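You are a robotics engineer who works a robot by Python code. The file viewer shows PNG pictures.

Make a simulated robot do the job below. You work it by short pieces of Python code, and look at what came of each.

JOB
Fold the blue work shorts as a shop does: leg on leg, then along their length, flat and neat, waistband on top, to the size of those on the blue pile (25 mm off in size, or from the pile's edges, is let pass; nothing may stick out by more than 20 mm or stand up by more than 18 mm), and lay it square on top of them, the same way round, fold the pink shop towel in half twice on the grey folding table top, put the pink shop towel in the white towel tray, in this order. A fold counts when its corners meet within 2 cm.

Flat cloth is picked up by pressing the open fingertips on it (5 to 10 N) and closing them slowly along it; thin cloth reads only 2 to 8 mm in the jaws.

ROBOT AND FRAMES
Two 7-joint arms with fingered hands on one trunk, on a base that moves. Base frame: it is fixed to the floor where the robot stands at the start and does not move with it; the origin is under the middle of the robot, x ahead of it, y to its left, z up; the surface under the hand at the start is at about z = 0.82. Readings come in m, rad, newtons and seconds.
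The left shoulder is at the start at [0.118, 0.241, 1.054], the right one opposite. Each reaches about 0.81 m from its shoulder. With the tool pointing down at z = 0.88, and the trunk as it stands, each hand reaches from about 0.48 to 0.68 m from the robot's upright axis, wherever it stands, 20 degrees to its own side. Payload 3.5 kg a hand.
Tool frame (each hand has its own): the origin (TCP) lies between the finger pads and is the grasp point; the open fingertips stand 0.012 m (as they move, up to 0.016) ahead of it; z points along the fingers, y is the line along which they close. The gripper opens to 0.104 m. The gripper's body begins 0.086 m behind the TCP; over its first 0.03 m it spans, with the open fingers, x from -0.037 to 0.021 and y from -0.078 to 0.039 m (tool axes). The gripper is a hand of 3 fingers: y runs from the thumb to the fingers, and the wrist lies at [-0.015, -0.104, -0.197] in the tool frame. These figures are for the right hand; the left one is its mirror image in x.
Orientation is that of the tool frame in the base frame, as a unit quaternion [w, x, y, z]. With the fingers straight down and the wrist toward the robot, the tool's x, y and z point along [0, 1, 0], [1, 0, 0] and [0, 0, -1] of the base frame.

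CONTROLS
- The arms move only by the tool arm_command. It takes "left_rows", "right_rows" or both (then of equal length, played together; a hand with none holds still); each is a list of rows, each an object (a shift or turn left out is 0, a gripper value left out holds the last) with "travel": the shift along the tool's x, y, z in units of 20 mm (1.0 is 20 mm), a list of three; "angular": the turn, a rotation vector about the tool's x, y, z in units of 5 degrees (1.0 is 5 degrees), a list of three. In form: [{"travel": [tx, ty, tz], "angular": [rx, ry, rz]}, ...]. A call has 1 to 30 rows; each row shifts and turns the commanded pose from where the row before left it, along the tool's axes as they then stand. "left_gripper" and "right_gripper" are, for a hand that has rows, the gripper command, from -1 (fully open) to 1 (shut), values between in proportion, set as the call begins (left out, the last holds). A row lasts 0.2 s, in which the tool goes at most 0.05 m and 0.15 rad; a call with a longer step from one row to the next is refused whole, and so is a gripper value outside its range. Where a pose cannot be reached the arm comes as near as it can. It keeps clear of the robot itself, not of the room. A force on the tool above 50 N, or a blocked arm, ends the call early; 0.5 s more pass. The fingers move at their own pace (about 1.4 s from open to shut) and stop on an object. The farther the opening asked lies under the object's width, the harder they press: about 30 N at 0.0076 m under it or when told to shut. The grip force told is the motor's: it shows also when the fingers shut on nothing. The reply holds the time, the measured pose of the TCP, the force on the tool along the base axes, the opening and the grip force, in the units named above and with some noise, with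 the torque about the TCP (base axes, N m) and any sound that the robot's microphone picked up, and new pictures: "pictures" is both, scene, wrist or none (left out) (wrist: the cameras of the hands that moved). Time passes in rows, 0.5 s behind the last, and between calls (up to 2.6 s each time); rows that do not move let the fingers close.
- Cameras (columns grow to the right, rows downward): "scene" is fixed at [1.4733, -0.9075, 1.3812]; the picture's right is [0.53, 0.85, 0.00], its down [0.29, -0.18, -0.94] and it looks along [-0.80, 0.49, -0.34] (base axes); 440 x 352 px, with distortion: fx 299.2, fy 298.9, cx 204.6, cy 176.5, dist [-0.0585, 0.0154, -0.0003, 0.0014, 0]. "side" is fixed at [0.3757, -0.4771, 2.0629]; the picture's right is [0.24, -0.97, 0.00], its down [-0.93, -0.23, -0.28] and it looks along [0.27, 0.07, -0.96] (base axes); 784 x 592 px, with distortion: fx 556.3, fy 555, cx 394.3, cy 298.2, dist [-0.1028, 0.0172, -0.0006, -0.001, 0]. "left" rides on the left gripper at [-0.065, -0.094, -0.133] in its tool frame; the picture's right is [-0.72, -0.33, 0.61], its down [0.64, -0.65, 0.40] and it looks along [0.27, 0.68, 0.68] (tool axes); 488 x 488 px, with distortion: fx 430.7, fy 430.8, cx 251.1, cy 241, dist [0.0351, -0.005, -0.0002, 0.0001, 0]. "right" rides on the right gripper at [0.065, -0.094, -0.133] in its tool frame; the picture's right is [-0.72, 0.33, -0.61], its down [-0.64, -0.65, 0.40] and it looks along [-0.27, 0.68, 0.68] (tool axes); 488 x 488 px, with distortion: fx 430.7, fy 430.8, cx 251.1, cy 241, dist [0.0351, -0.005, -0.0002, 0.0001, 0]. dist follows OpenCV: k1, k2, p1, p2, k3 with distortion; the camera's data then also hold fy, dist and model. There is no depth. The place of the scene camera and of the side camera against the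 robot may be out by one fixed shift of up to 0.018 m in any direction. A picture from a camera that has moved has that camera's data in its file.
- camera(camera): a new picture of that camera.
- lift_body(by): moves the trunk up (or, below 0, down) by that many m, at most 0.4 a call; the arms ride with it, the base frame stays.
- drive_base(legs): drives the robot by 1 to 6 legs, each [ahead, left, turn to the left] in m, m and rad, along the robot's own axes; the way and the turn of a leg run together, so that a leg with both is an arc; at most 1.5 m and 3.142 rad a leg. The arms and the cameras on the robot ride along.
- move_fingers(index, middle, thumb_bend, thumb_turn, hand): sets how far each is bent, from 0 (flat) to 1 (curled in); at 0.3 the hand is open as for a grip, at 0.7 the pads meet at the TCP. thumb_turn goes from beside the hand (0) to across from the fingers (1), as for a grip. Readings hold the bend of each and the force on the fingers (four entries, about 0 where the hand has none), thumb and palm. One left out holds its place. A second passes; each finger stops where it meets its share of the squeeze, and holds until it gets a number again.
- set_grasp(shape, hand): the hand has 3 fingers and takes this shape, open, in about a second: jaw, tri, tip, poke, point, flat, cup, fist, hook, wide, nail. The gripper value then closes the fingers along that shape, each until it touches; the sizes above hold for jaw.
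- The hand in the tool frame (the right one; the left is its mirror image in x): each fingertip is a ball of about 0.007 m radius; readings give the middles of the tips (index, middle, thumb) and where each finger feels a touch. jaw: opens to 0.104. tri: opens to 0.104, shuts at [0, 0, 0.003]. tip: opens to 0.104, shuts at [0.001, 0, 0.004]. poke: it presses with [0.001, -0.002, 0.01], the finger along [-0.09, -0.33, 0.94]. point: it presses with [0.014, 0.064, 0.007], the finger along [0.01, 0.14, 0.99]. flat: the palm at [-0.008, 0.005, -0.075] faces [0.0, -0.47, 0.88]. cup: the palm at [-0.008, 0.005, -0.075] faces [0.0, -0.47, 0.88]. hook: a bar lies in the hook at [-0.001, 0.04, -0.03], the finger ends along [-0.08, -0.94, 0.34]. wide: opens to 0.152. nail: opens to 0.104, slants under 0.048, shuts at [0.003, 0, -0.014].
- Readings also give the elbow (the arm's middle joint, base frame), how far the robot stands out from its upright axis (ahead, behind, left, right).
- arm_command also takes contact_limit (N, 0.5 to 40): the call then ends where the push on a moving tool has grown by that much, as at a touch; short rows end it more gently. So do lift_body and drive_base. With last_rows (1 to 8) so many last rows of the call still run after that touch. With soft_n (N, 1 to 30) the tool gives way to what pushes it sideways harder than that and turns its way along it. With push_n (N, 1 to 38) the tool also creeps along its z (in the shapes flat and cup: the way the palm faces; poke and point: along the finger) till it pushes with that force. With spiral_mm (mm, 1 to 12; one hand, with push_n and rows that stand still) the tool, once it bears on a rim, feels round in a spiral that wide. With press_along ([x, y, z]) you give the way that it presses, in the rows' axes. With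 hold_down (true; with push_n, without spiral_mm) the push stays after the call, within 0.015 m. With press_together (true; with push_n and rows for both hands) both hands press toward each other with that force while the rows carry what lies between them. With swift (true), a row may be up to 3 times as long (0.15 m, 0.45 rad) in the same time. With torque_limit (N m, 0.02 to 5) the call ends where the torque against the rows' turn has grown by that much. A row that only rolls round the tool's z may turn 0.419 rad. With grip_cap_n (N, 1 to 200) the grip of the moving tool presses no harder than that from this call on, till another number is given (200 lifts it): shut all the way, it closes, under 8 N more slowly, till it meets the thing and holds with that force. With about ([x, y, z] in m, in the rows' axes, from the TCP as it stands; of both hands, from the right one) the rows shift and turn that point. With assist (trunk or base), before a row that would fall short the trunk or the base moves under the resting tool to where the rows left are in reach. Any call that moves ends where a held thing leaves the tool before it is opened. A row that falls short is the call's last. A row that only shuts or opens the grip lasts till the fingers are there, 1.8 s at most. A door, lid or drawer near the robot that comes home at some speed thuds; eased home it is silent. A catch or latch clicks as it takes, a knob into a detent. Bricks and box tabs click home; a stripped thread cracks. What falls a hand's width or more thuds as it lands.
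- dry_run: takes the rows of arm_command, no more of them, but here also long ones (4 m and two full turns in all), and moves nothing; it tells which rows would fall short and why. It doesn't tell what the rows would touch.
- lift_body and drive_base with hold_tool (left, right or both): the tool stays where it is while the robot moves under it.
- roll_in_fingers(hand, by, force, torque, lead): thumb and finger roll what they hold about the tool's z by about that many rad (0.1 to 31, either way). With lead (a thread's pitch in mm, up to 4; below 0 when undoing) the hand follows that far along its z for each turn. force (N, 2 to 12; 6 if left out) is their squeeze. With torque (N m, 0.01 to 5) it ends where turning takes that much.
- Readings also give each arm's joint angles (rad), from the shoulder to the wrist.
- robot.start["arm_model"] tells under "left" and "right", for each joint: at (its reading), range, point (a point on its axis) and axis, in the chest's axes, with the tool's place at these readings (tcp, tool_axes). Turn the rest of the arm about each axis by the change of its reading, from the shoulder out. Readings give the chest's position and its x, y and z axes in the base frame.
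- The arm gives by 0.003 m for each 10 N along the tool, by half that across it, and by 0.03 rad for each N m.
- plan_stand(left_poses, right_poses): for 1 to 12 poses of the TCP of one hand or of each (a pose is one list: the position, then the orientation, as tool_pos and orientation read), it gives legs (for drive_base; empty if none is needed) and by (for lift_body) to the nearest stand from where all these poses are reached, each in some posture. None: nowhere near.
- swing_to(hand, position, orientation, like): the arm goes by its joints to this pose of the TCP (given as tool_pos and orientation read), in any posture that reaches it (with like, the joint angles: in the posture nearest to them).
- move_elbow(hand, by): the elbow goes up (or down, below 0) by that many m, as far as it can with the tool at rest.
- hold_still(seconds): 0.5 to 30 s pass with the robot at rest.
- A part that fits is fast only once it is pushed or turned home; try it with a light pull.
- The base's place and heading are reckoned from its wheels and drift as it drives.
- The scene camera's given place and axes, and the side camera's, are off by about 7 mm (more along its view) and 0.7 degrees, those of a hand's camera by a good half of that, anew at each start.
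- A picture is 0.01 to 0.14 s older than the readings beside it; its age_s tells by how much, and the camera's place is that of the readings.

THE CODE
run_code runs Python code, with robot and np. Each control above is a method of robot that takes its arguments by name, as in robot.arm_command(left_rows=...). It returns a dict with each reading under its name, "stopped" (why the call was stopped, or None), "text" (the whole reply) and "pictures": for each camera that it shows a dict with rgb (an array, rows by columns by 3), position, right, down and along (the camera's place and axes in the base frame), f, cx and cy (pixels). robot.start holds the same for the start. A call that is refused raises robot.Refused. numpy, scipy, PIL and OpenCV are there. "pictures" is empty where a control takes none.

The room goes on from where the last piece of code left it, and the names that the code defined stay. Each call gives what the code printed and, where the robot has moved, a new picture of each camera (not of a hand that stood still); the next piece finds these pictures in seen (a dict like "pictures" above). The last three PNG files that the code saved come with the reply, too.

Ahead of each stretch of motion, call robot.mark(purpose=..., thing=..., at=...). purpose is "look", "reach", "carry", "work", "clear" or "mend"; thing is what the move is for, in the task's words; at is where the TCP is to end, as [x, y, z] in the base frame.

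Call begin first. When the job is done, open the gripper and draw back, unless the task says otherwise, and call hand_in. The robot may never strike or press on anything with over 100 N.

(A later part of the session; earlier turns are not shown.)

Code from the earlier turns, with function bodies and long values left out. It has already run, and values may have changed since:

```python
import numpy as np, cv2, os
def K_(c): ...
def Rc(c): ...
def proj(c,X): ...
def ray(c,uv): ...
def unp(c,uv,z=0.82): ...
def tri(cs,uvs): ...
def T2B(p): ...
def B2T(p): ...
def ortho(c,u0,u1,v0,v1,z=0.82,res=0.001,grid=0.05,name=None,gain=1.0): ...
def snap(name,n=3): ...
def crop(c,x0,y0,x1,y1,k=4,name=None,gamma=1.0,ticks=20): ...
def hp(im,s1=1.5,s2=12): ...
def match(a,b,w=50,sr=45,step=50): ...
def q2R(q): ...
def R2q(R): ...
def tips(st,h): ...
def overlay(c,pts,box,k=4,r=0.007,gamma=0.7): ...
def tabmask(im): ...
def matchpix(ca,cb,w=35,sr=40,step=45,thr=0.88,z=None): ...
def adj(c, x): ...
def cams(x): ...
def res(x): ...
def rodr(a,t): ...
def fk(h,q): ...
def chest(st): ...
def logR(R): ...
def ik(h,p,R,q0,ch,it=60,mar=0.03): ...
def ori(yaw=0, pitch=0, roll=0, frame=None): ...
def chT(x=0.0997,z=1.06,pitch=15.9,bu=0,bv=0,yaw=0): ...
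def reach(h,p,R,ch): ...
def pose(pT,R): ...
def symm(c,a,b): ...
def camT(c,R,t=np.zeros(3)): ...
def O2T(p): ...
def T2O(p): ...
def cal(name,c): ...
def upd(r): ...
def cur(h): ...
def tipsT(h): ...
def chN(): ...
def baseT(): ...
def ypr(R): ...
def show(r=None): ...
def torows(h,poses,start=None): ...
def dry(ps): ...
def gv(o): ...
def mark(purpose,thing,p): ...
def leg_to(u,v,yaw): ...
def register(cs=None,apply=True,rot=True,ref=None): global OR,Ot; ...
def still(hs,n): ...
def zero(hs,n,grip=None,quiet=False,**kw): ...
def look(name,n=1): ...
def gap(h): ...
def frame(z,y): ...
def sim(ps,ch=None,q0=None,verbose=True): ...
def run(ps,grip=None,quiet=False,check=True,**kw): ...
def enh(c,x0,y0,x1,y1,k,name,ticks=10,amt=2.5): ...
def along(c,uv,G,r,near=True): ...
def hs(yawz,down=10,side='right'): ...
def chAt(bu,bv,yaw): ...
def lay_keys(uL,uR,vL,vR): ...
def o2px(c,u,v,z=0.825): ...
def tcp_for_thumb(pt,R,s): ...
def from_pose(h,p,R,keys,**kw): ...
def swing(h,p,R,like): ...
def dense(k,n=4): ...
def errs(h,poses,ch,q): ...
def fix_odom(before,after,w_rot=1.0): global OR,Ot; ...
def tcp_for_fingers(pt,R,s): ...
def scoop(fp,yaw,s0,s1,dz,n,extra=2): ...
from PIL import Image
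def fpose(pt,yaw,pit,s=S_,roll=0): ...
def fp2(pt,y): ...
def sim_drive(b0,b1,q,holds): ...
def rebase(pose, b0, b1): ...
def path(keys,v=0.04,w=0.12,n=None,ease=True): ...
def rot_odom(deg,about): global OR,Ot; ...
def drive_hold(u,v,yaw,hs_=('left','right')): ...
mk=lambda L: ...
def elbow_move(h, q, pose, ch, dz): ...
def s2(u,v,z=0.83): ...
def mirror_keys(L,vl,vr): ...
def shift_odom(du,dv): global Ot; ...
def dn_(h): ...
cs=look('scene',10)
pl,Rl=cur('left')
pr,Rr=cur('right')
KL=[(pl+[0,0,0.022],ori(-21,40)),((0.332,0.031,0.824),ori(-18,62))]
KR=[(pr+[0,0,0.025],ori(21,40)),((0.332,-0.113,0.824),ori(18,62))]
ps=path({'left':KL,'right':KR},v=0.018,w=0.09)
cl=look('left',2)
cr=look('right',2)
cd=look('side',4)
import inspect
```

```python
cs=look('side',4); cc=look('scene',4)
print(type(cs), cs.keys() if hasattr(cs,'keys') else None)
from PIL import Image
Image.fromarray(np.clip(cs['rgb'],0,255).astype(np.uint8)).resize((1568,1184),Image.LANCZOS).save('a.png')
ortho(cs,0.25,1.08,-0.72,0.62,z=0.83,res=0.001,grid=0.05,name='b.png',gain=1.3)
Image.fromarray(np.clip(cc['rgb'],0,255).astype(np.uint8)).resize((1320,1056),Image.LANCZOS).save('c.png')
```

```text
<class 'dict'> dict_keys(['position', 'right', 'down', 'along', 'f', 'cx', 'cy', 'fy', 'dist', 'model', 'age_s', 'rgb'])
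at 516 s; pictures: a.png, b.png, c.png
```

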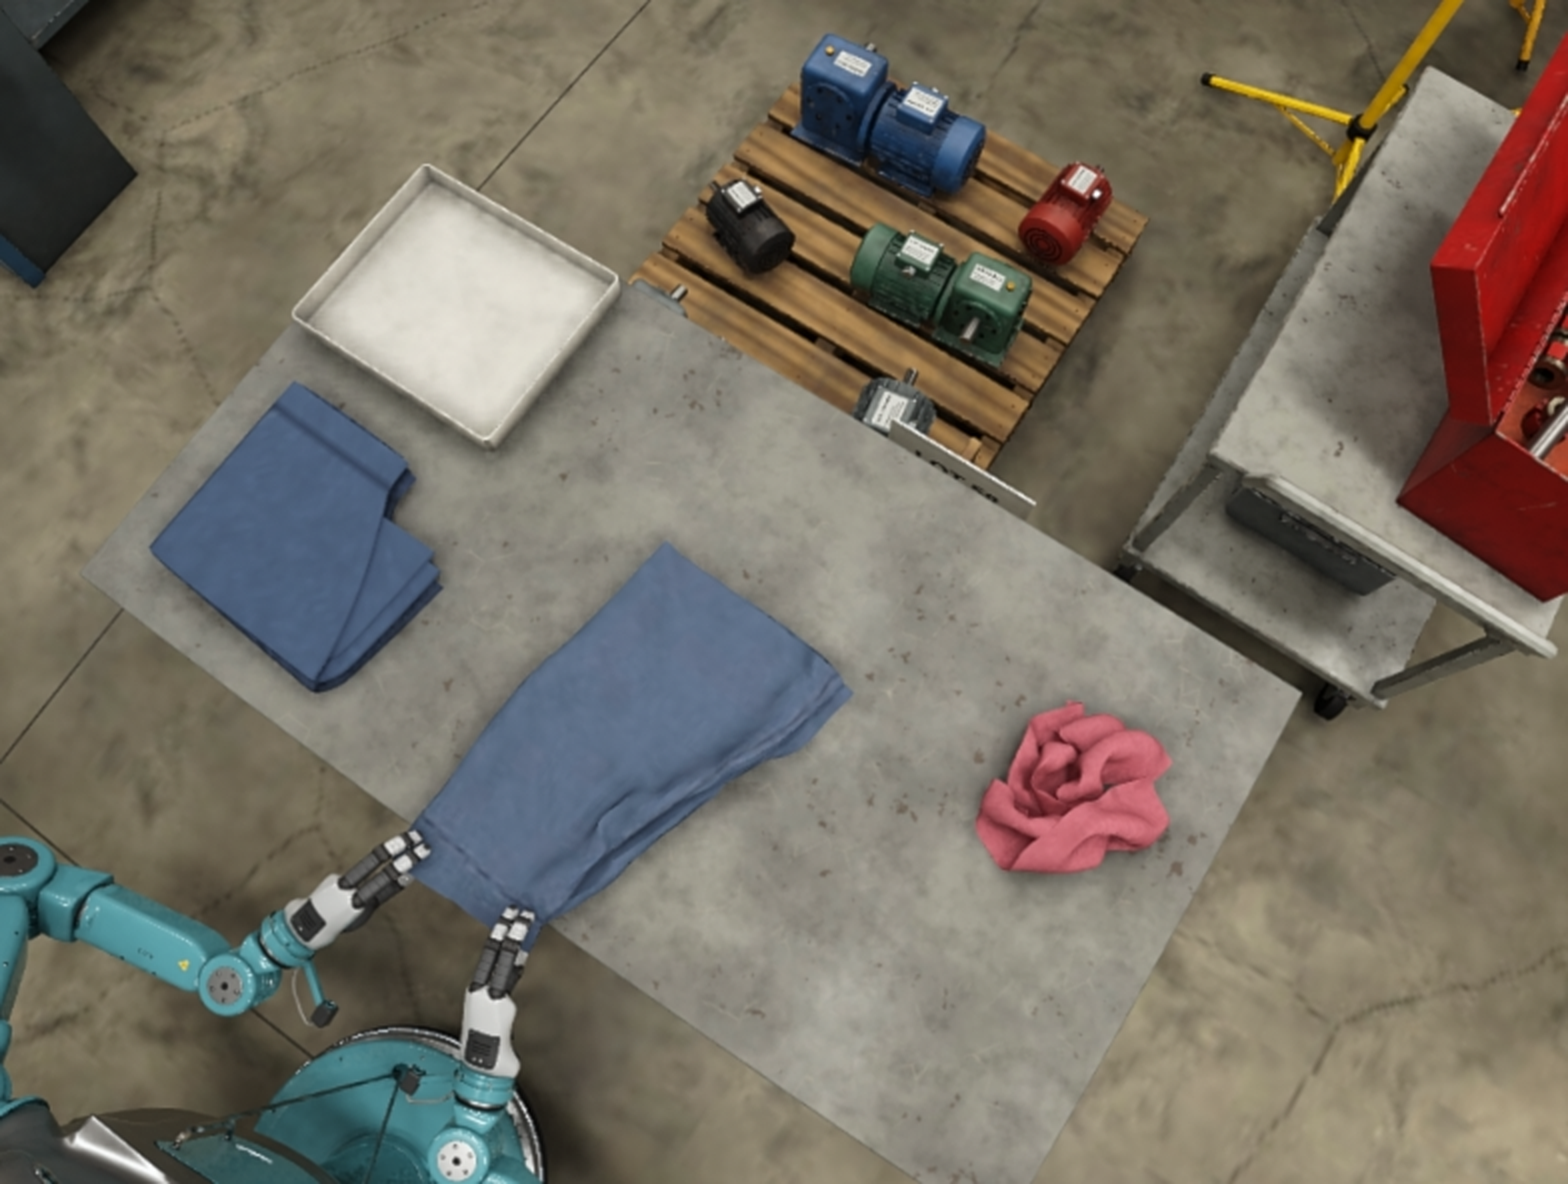

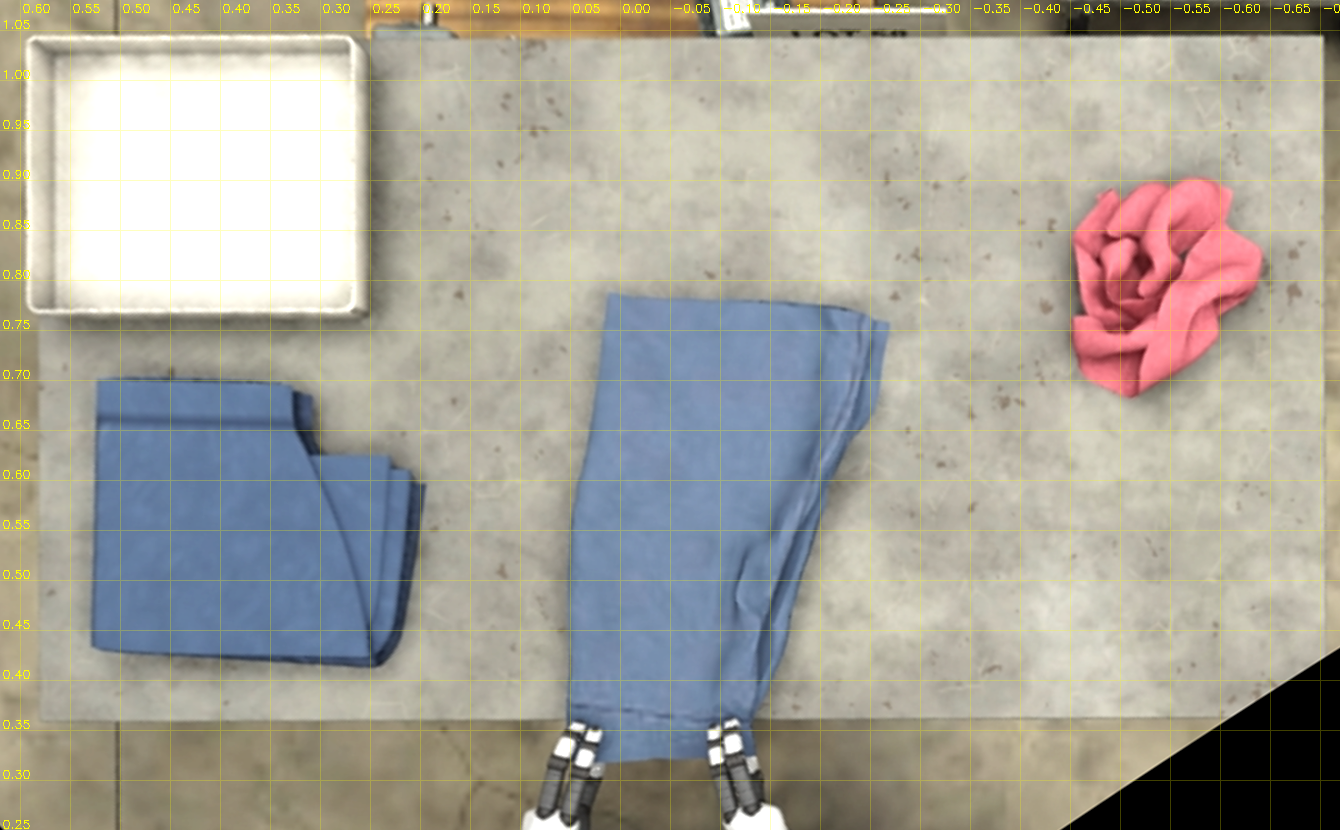

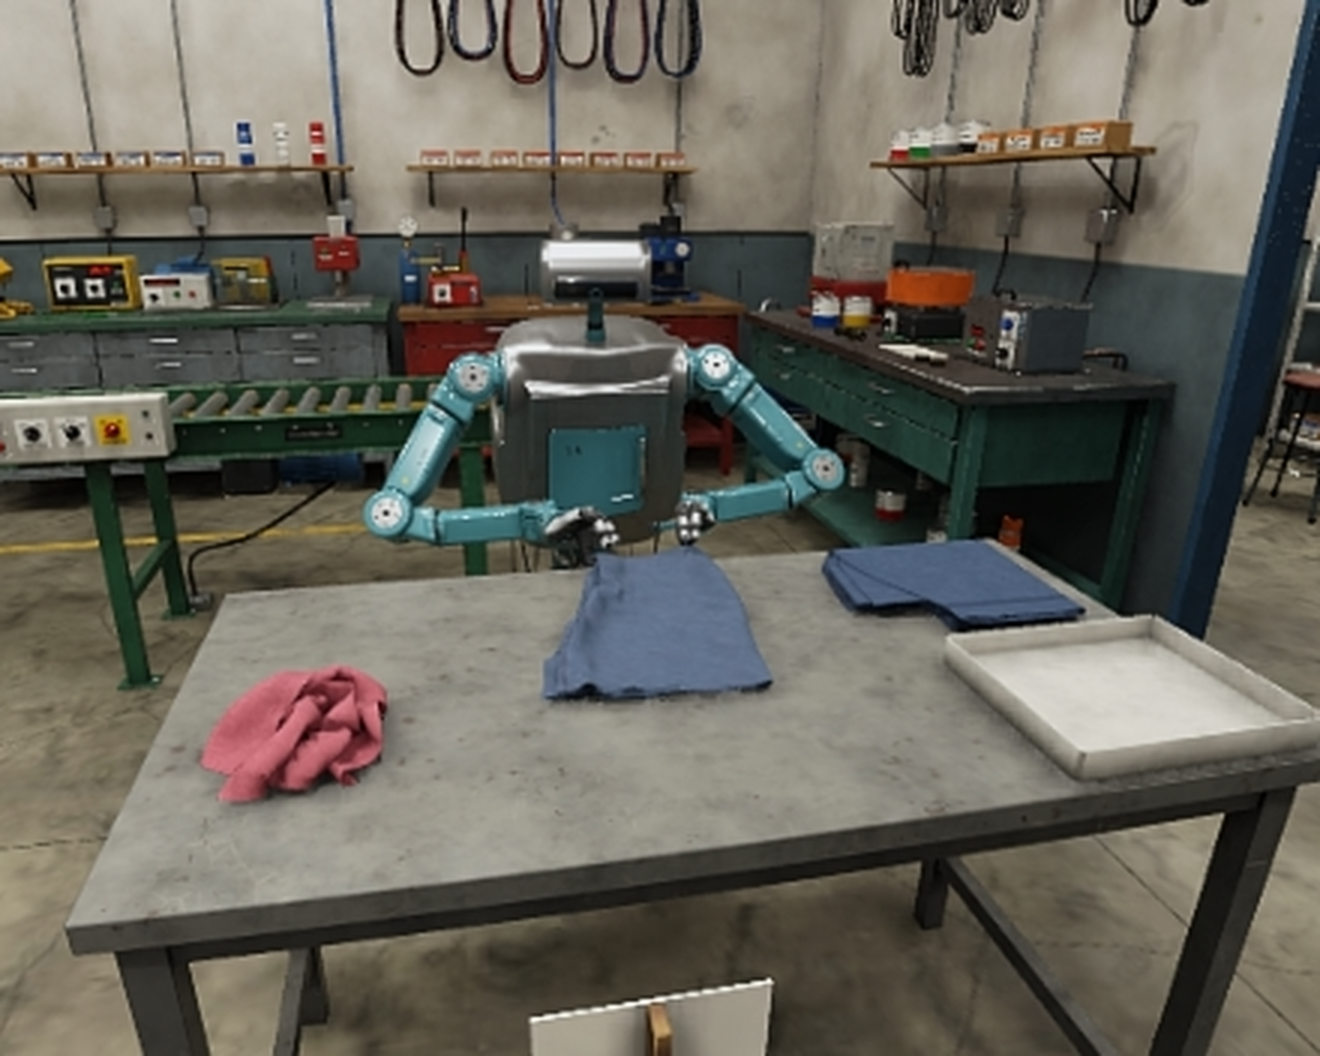

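```python
pl=np.array([0.342,0.029,0.824]); pr=np.array([0.342,-0.112,0.824])
mark('reach','blue work shorts waistband',pl)
ps=path({'left':[(pl,ori(-18,62))],'right':[(pr,ori(18,62))]},v=0.008)
n=len(ps['left']); print(n)
for h in ps: ps[h]=list(ps[h])+[ps[h][-1]]*(14-n)
r=run(ps,grip={'left':1,'right':1},pictures='wrist')
print(gap('left'),gap('right'))
cs=look('side',2)
enh(cs,170,380,320,490,8,'a.png')
Image.fromarray(np.hstack([r['pictures']['left']['rgb'],r['pictures']['right']['rgb']])).resize((1952,976)).save('b.png')
```

```text
3
left [0.3419 0.0275 0.8251] [-18.3  62.    0.1] F [-1.6 -1.   4.1] open 0.0 grip 20.9 ff [0.1, 0.0, 0.1, 0.0, 0.0, 0.1] elb [0.06 0.38 0.86]
right [ 0.3426 -0.1123  0.8247] [18.6 61.9 -0.4] F [-0.9  1.1  3.9] open 0.0005 grip 29.9 ff [0.0, 0.1, 0.0, 0.0, 0.1, 0.0] elb [ 0.05 -0.46  0.82]
t 519.5 base [-0.179 -0.058  0.424] chest [-0.0771 -0.0577  1.0588]
[0.0182 0.0209] [0.0154 0.0212]
at 520 s; pictures: scene, right, left, side, a.png, b.png
```

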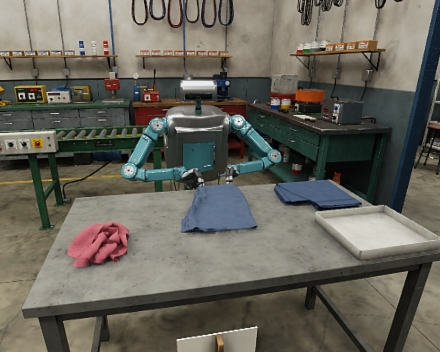

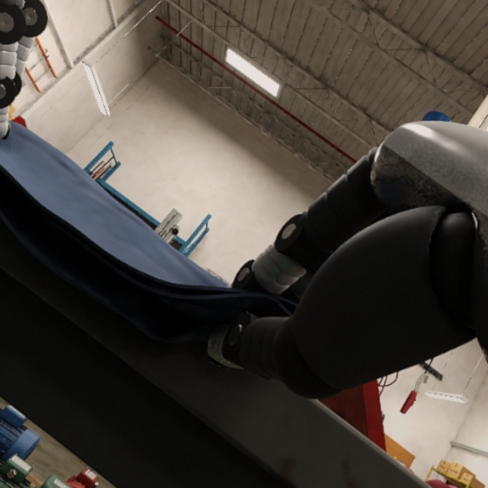

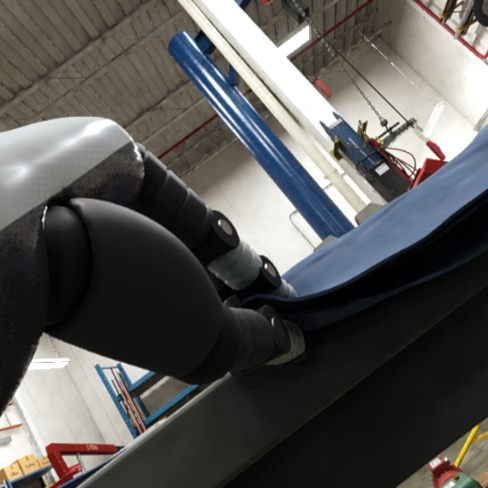

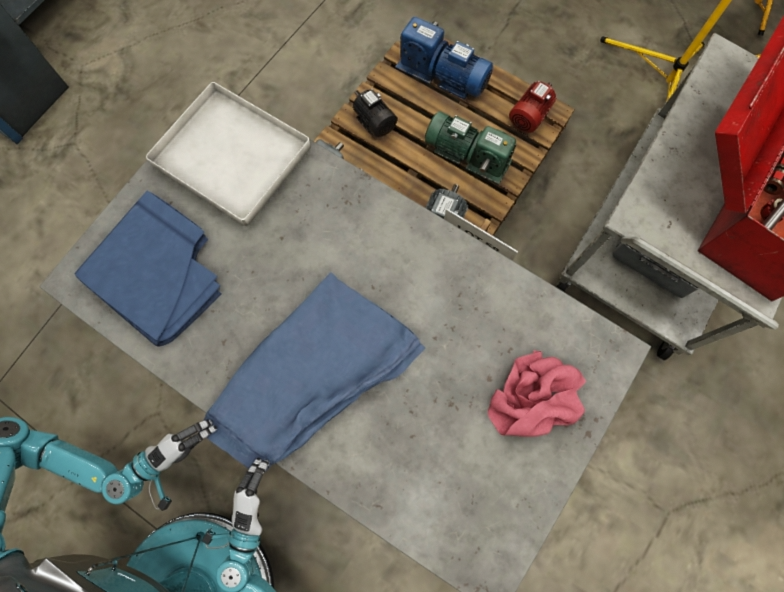

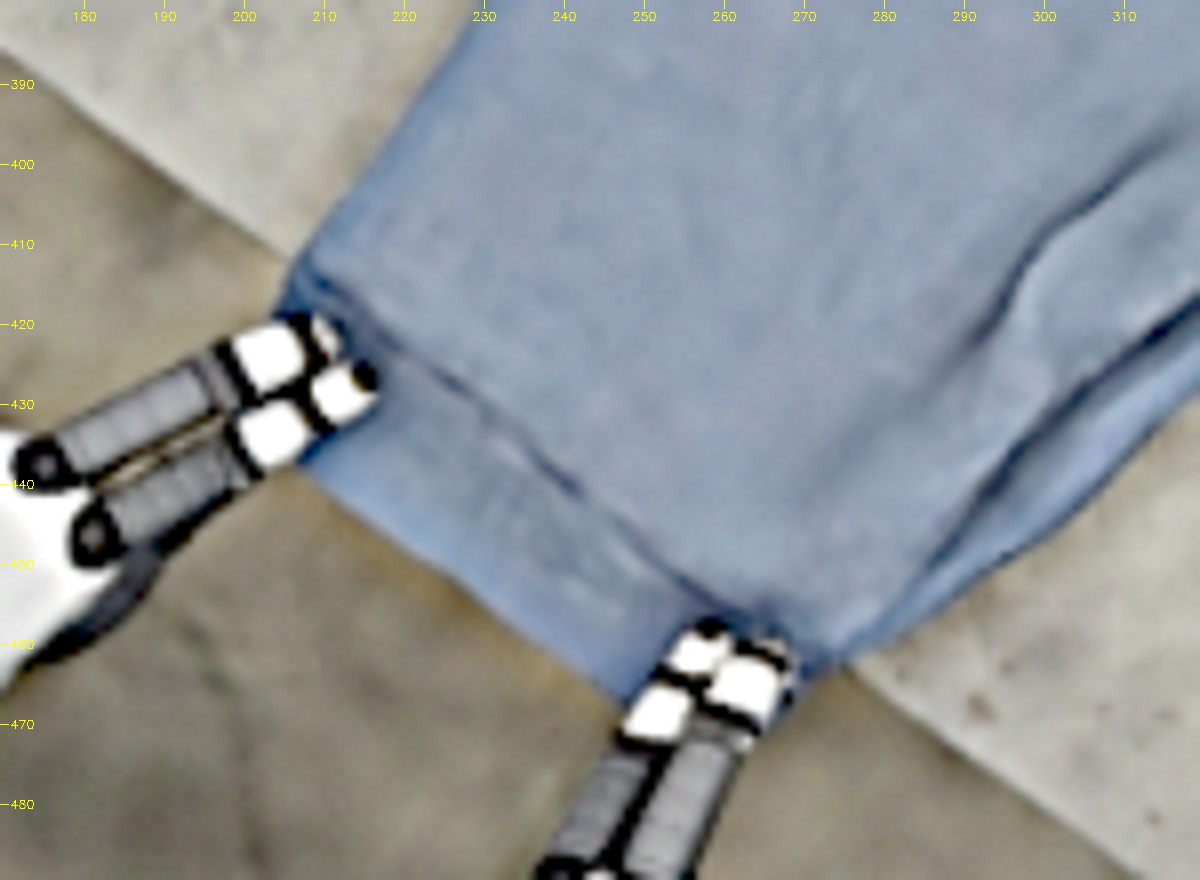

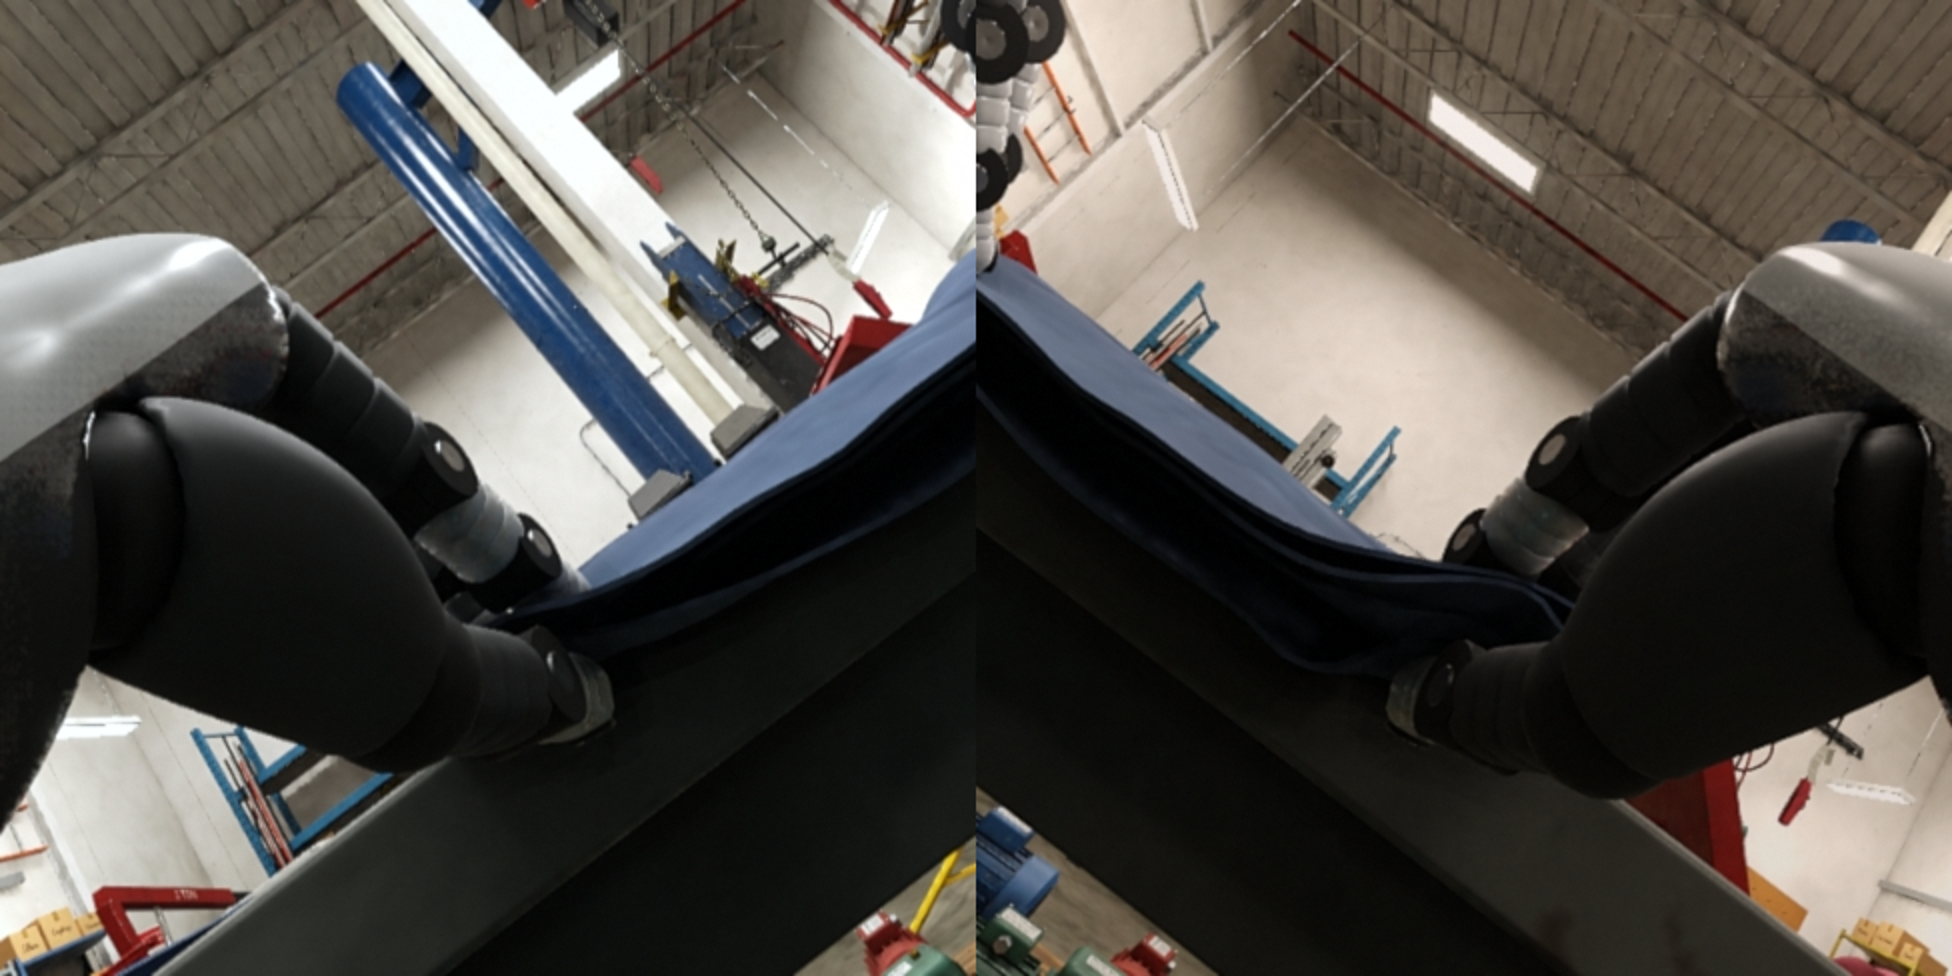

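```python
from scipy.spatial.transform import Rotation as Rt
print(type(ori(0,0)))
def Rv(th):
    return Rt.from_rotvec([0,np.radians(th),0]).as_matrix()
R0={'left':ori(-18,62),'right':ori(18,62)}
def Rw(h,pitch):
    R=R0[h]
    M=R if isinstance(R,np.ndarray) else R.as_matrix()
    M2=Rv(62-pitch)@M
    return M2 if isinstance(R,np.ndarray) else Rt.from_matrix(M2)
print(Rw('left',0))
VL,VR=0.030,-0.114
def wkeys(L,vl=None,vr=None):
    vl=VL if vl is None else vl; vr=VR if vr is None else vr
    return {'left':[(np.array([u,vl,z]),Rw('left',p)) for u,z,p in L],'right':[(np.array([u,vr,z]),Rw('right',p)) for u,z,p in L]}
for L in ([(0.345,0.90,55),(0.33,1.0,45),(0.30,1.10,40),(0.29,1.15,40)],
          [(0.345,0.90,55),(0.33,1.0,45),(0.30,1.10,40),(0.29,1.15,40),(0.32,1.07,25),(0.42,1.05,12),(0.52,0.97,2),(0.57,0.87,-5)]):
    ps=path(wkeys(L),v=0.03)
    print(len(ps['left']))
    sim(ps)
```

```text
<class 'numpy.ndarray'>
[[ 0.1451  0.9892 -0.0203]
 [ 0.9511 -0.1451 -0.2728]
 [-0.2728  0.0203 -0.9618]]
13
sim left err 0.0325 lowest joint over table 9 q [ 1.79  0.45 -0.61  2.47  0.79 -1.97  1.16] elbow [0.22 0.3  1.06]
sim right err 0.0232 lowest joint over table 9 q [ 1.86  0.39 -0.72  2.44  0.74 -2.    1.23] elbow [ 0.23 -0.39  1.08]
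27
sim left err 0.0323 lowest joint over table 1.003 q [ 1.58  0.16 -0.79  0.84  0.9  -1.25  0.41] elbow [0.24 0.21 0.99]
sim right err 0.0232 lowest joint over table 1.006 q [ 1.6   0.12 -0.84  0.82  0.91 -1.23  0.47] elbow [ 0.24 -0.31  1.  ]
at 520 s; pictures: none, as the robot has not moved
```

```python
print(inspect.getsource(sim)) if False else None
for h in ('left',):
    for j in robot.start['arm_model'][h]['joints'] if 'joints' in robot.start['arm_model'][h] else []: print(j['range'])
import io, contextlib
def simq(ps,ch=None,q0=None):
    b=io.StringIO()
    with contextlib.redirect_stdout(b): r=sim(ps,ch,q0)
    return r,b.getvalue()
r,t=simq(path(wkeys([(0.345,0.90,55)]),v=0.03)); print(r)
for (u,z) in [(0.30,1.05),(0.30,1.10),(0.30,1.15),(0.25,1.05),(0.25,1.10),(0.22,1.05),(0.25,1.0),(0.2,1.0)]:
    out=[]
    for p in (10,20,30,40,50):
        r,t=simq(path(wkeys([(0.345,0.90,55),((0.345+u)/2,(0.9+z)/2,(55+p)/2),(u,z,p)]),v=0.03))
        out.append(max(float(l.split('err')[1].split()[0]) for l in t.strip().split('\n')))
    print(u,z,out)
```

```text
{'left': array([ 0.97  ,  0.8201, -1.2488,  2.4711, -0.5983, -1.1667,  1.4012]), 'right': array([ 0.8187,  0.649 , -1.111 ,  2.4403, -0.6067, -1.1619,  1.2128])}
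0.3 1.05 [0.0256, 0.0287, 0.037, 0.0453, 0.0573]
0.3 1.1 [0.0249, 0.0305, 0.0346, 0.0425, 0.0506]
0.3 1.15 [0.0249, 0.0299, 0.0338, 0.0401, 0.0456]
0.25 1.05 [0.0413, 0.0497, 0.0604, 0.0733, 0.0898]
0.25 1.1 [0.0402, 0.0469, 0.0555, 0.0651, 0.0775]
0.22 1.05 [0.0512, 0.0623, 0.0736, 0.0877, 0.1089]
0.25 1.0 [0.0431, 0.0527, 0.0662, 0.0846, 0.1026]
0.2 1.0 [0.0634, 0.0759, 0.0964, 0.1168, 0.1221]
at 520 s; pictures: none, as the robot has not moved
```

```python
def Rw2(h,pitch,dy=0):
    s=-1 if h=='left' else 1
    return Rt.from_rotvec([0,0,np.radians(s*dy)]).as_matrix()@Rw(h,pitch)
def wk(L,vl=None,vr=None):
    vl=VL if vl is None else vl; vr=VR if vr is None else vr
    return {'left':[(np.array([u,vl,z]),Rw2('left',p,dy)) for u,z,p,dy in L],'right':[(np.array([u,vr,z]),Rw2('right',p,dy)) for u,z,p,dy in L]}
for dy in (0,8,14):
    print('dy',dy)
    L=[(0.352,0.88,52,dy*.3),(0.362,0.96,36,dy*.7),(0.35,1.03,22,dy),(0.32,1.09,14,dy),(0.28,1.12,10,dy)]
    for k in range(1,6):
        r,t=simq(path(wk(L[:k]),v=0.03)); print(t.strip())
```

```text
dy 0
sim left err 0.0001 lowest joint over table 9 q [ 0.96  0.82 -1.25  2.43 -0.56 -1.14  1.42] elbow [0.09 0.39 0.88]
sim right err 0.0001 lowest joint over table 9 q [ 0.81  0.65 -1.11  2.4  -0.57 -1.14  1.24] elbow [ 0.09 -0.46  0.84]
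sim left err 0.0001 lowest joint over table 9 q [ 1.33  0.75 -1.03  2.47  0.26 -1.41  1.25] elbow [0.15 0.37 0.95]
sim right err 0.0001 lowest joint over table 9 q [ 1.16  0.53 -0.88  2.45  0.16 -1.54  1.06] elbow [ 0.17 -0.43  0.89]
sim left err 0.0001 lowest joint over table 9 q [ 1.62  0.65 -0.85  2.33  0.83 -1.64  1.22] elbow [0.19 0.35 1.01]
sim right err 0.0002 lowest joint over table 9 q [ 1.44  0.37 -0.67  2.3   0.63 -1.88  1.05] elbow [ 0.22 -0.39  0.96]
sim left err 0.0001 lowest joint over table 9 q [ 1.82  0.56 -0.75  2.2   1.13 -1.83  1.25] elbow [0.21 0.33 1.07]
sim right err 0.0001 lowest joint over table 9 q [ 1.74  0.36 -0.66  2.17  0.98 -2.    1.22] elbow [ 0.23 -0.39  1.04]
sim left err 0.0001 lowest joint over table 9 q [ 1.93  0.5  -0.68  2.18  1.31 -1.96  1.34] elbow [0.21 0.31 1.1 ]
sim right err 0.0001 lowest joint over table 9 q [ 1.95  0.4  -0.72  2.15  1.25 -2.    1.4 ] elbow [ 0.23 -0.4   1.1 ]
dy 8
sim left err 0.0001 lowest joint over table 9 q [ 0.98  0.85 -1.26  2.42 -0.55 -1.08  1.45] elbow [0.09 0.39 0.89]
sim right err 0.0001 lowest joint over table 9 q [ 0.83  0.69 -1.11  2.4  -0.54 -1.09  1.26] elbow [ 0.09 -0.47  0.85]
sim left err 0.0001 lowest joint over table 9 q [ 1.4   0.86 -1.09  2.46  0.34 -1.22  1.26] elbow [0.14 0.4  0.97]
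sim right err 0.0001 lowest joint over table 9 q [ 1.22  0.65 -0.92  2.44  0.28 -1.38  1.09] elbow [ 0.16 -0.46  0.92]
sim left err 0.0001 lowest joint over table 9 q [ 1.71  0.79 -0.96  2.3   0.97 -1.38  1.15] elbow [0.17 0.38 1.04]
sim right err 0.0001 lowest joint over table 9 q [ 1.52  0.54 -0.75  2.28  0.83 -1.63  1.06] elbow [ 0.21 -0.44  0.99]
sim left err 0.0001 lowest joint over table 9 q [ 1.92  0.71 -0.89  2.17  1.29 -1.56  1.15] elbow [0.18 0.36 1.09]
sim right err 0.0001 lowest joint over table 9 q [ 1.74  0.45 -0.67  2.16  1.1  -1.84  1.12] elbow [ 0.23 -0.41  1.05]
sim left err 0.0001 lowest joint over table 9 q [ 2.03  0.67 -0.83  2.15  1.45 -1.68  1.23] elbow [0.18 0.35 1.12]
sim right err 0.0001 lowest joint over table 9 q [ 1.86  0.39 -0.61  2.14  1.25 -1.98  1.23] elbow [ 0.23 -0.39  1.08]
dy 14
sim left err 0.0001 lowest joint over table 9 q [ 1.    0.88 -1.27  2.42 -0.54 -1.03  1.47] elbow [0.09 0.4  0.9 ]
sim right err 0.0001 lowest joint over table 9 q [ 0.84  0.72 -1.12  2.4  -0.52 -1.05  1.28] elbow [ 0.09 -0.48  0.85]
sim left err 0.0001 lowest joint over table 9 q [ 1.45  0.92 -1.14  2.44  0.39 -1.08  1.26] elbow [0.13 0.41 0.99]
sim right err 0.0001 lowest joint over table 9 q [ 1.27  0.73 -0.96  2.42  0.36 -1.24  1.11] elbow [ 0.16 -0.48  0.94]
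sim left err 0.0001 lowest joint over table 9 q [ 1.79  0.87 -1.06  2.27  1.08 -1.19  1.06] elbow [0.15 0.4  1.05]
sim right err 0.0001 lowest joint over table 9 q [ 1.59  0.66 -0.83  2.26  0.96 -1.43  1.02] elbow [ 0.19 -0.46  1.01]
sim left err 0.0001 lowest joint over table 9 q [ 2.    0.79 -1.    2.14  1.39 -1.39  1.05] elbow [0.16 0.38 1.1 ]
sim right err 0.0001 lowest joint over table 9 q [ 1.81  0.57 -0.77  2.13  1.24 -1.63  1.06] elbow [ 0.21 -0.44  1.06]
sim left err 0.0001 lowest joint over table 9 q [ 2.11  0.76 -0.95  2.13  1.55 -1.51  1.11] elbow [0.16 0.37 1.13]
sim right err 0.0001 lowest joint over table 9 q [ 1.93  0.52 -0.73  2.12  1.39 -1.76  1.16] elbow [ 0.21 -0.43  1.1 ]
at 520 s; pictures: none, as the robot has not moved
```

```python
dy=6
L=[(0.350,0.88,51,dy*.3),(0.364,0.96,35,dy*.7),(0.352,1.03,22,dy),(0.325,1.08,15,dy)]
ps=path(wk(L),v=0.022); print(len(ps['left']))
mark('work','blue work shorts: lift waistband for the length fold',[0.325,VL,1.08])
r=run(ps,pictures='wrist')
print(gap('left'),gap('right'))
cs=look('side',3); cc=look('scene',4)
enh(cs,170,280,430,500,5,'a.png',ticks=20)
enh(cc,150,100,290,240,8,'b.png')
```

```text
14
Traceback (most recent call last):
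  File "code145", line 5, in <module>
    r=run(ps,pictures='wrist')
  File "code28", line 12, in run
    if not quiet or r.get('stopped'): show(r)
                                      ~~~~^^^
  File "code12", line 44, in show
    p,R=cur(h);print(h,p,ypr(R),'F',(OR@np.array(ST[h+'_ft_force'])).round(1),'open',ST[h+'_opening'],'grip',ST[h+'_grip_force'],'ff',ST[h+'_finger forces'],'elb',O2T(ST[h+'_elbow']).round(2))
                         ~~~^^^
  File "code12", line 40, in ypr
    e=Rot.from_matrix(R@R0.T).as_euler('ZYX',degrees=True);return np.array([e[0],-e[1],e[2]]).round(1)
                        ^^^^
AttributeError: 'dict' object has no attribute 'T'
at 525 s; pictures: scene, right, left, side
```

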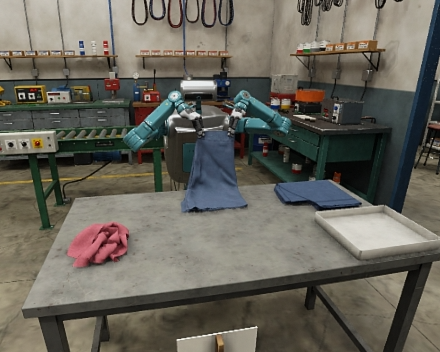

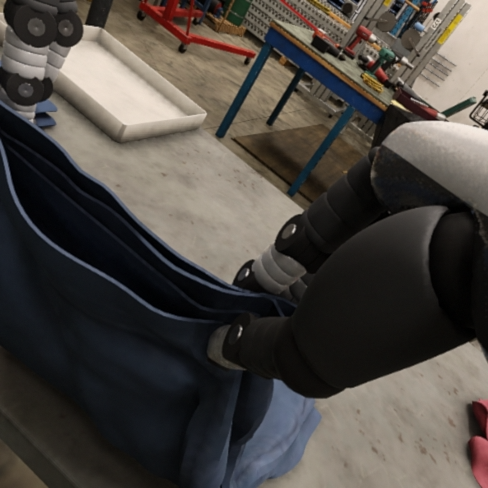

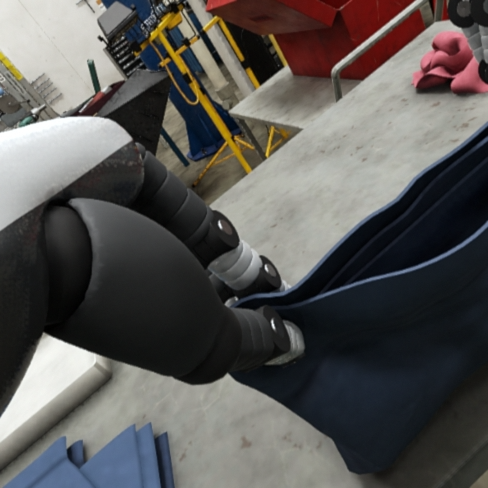

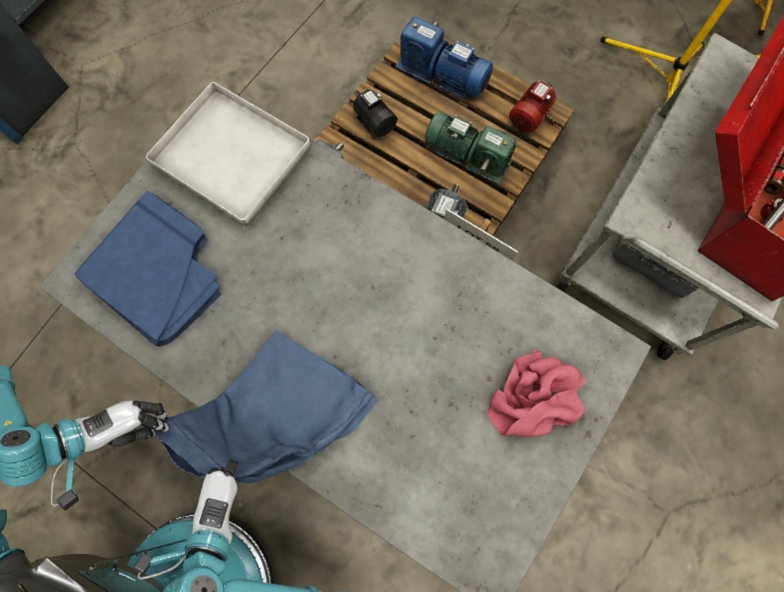

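```python
RG0=R0
R0=np.array([[0,1,0],[1,0,0],[0,0,-1.]]).T
def Rw(h,pitch): return Rv(62-pitch)@RG0[h]
print(np.abs(ori(-18,62)-RG0['left']).max())
# which globals do my helpers use?
import types
used=set()
for k_,f_ in list(globals().items()):
    if isinstance(f_,types.FunctionType):
        used|={n_ for n_ in f_.__code__.co_names if n_ in globals() and not isinstance(globals()[n_],(types.FunctionType,types.ModuleType))}
print(sorted(used))
show()
print(gap('left'),gap('right'))
cs=look('side',3); cc=look('scene',4)
enh(cs,140,300,400,510,5,'a.png',ticks=20)
enh(cc,150,100,290,240,8,'b.png')
```

```text
0.0
['ARM', 'FIX', 'HX', 'M', 'OR', 'Ot', 'PchipInterpolator', 'R0', 'RAW', 'REFS', 'RG0', 'RT', 'Rot', 'Rt', 'S0', 'SEED', 'ST', 'T', 'VL', 'VR', 'Z', 'ZT', 'c_', 'cd', 'obs', 'off', 'robot', 'x', 'z0']
left [0.3266 0.0303 1.0774] [-14.8  15.8 -13.3] F [ 0.5 -1.3 -0.5] open 0.0 grip 30.4 ff [0.0, 0.0, 0.1, 0.0, 0.1, 0.0] elb [0.19 0.36 1.08]
right [ 0.3257 -0.1133  1.079 ] [14.8 15.8 13.8] F [-0.7  1.4 -0.7] open 0.0001 grip 30.0 ff [0.0, 0.0, 0.0, 0.0, 0.0, 0.1] elb [ 0.22 -0.42  1.05]
t 524.3 base [-0.179 -0.058  0.424] chest [-0.0776 -0.0578  1.0586]
[0.0146 0.0138] [0.0149 0.0137]
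at 525 s; pictures: a.png, b.png
```

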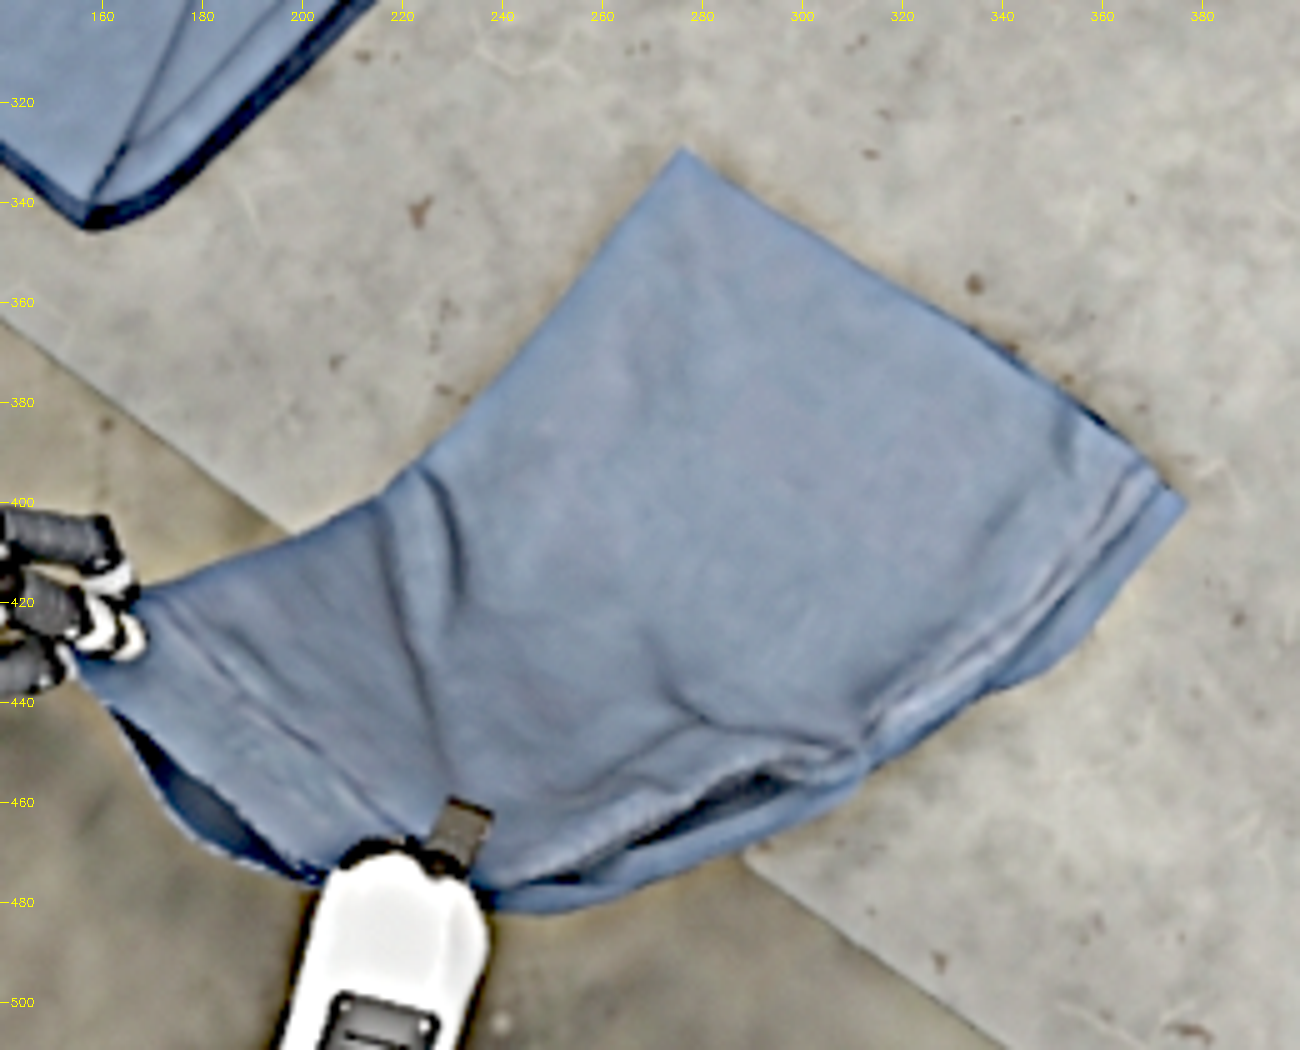

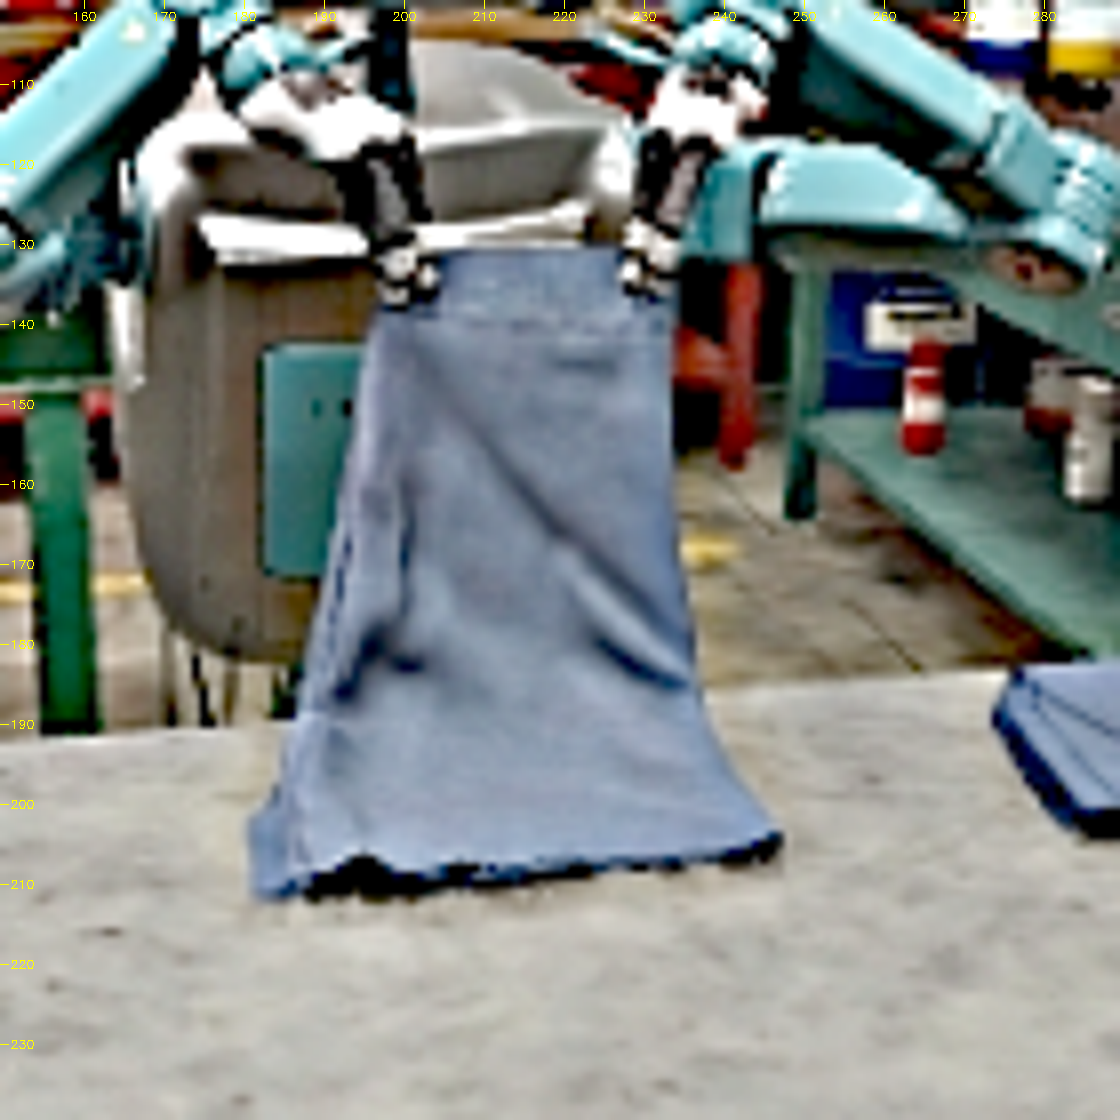

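```python
ortho(cs,0.25,0.70,-0.35,0.15,z=0.83,res=0.0005,grid=0.05,name='a.png',gain=1.3)
cl=look('left',4); cr=look('right',4)
crop(cr,0,150,400,488,3,'b.png',gamma=0.5)
crop(cl,150,200,488,488,3,'c.png',gamma=0.5)
```

```text
at 525 s; pictures: a.png, b.png, c.png
```

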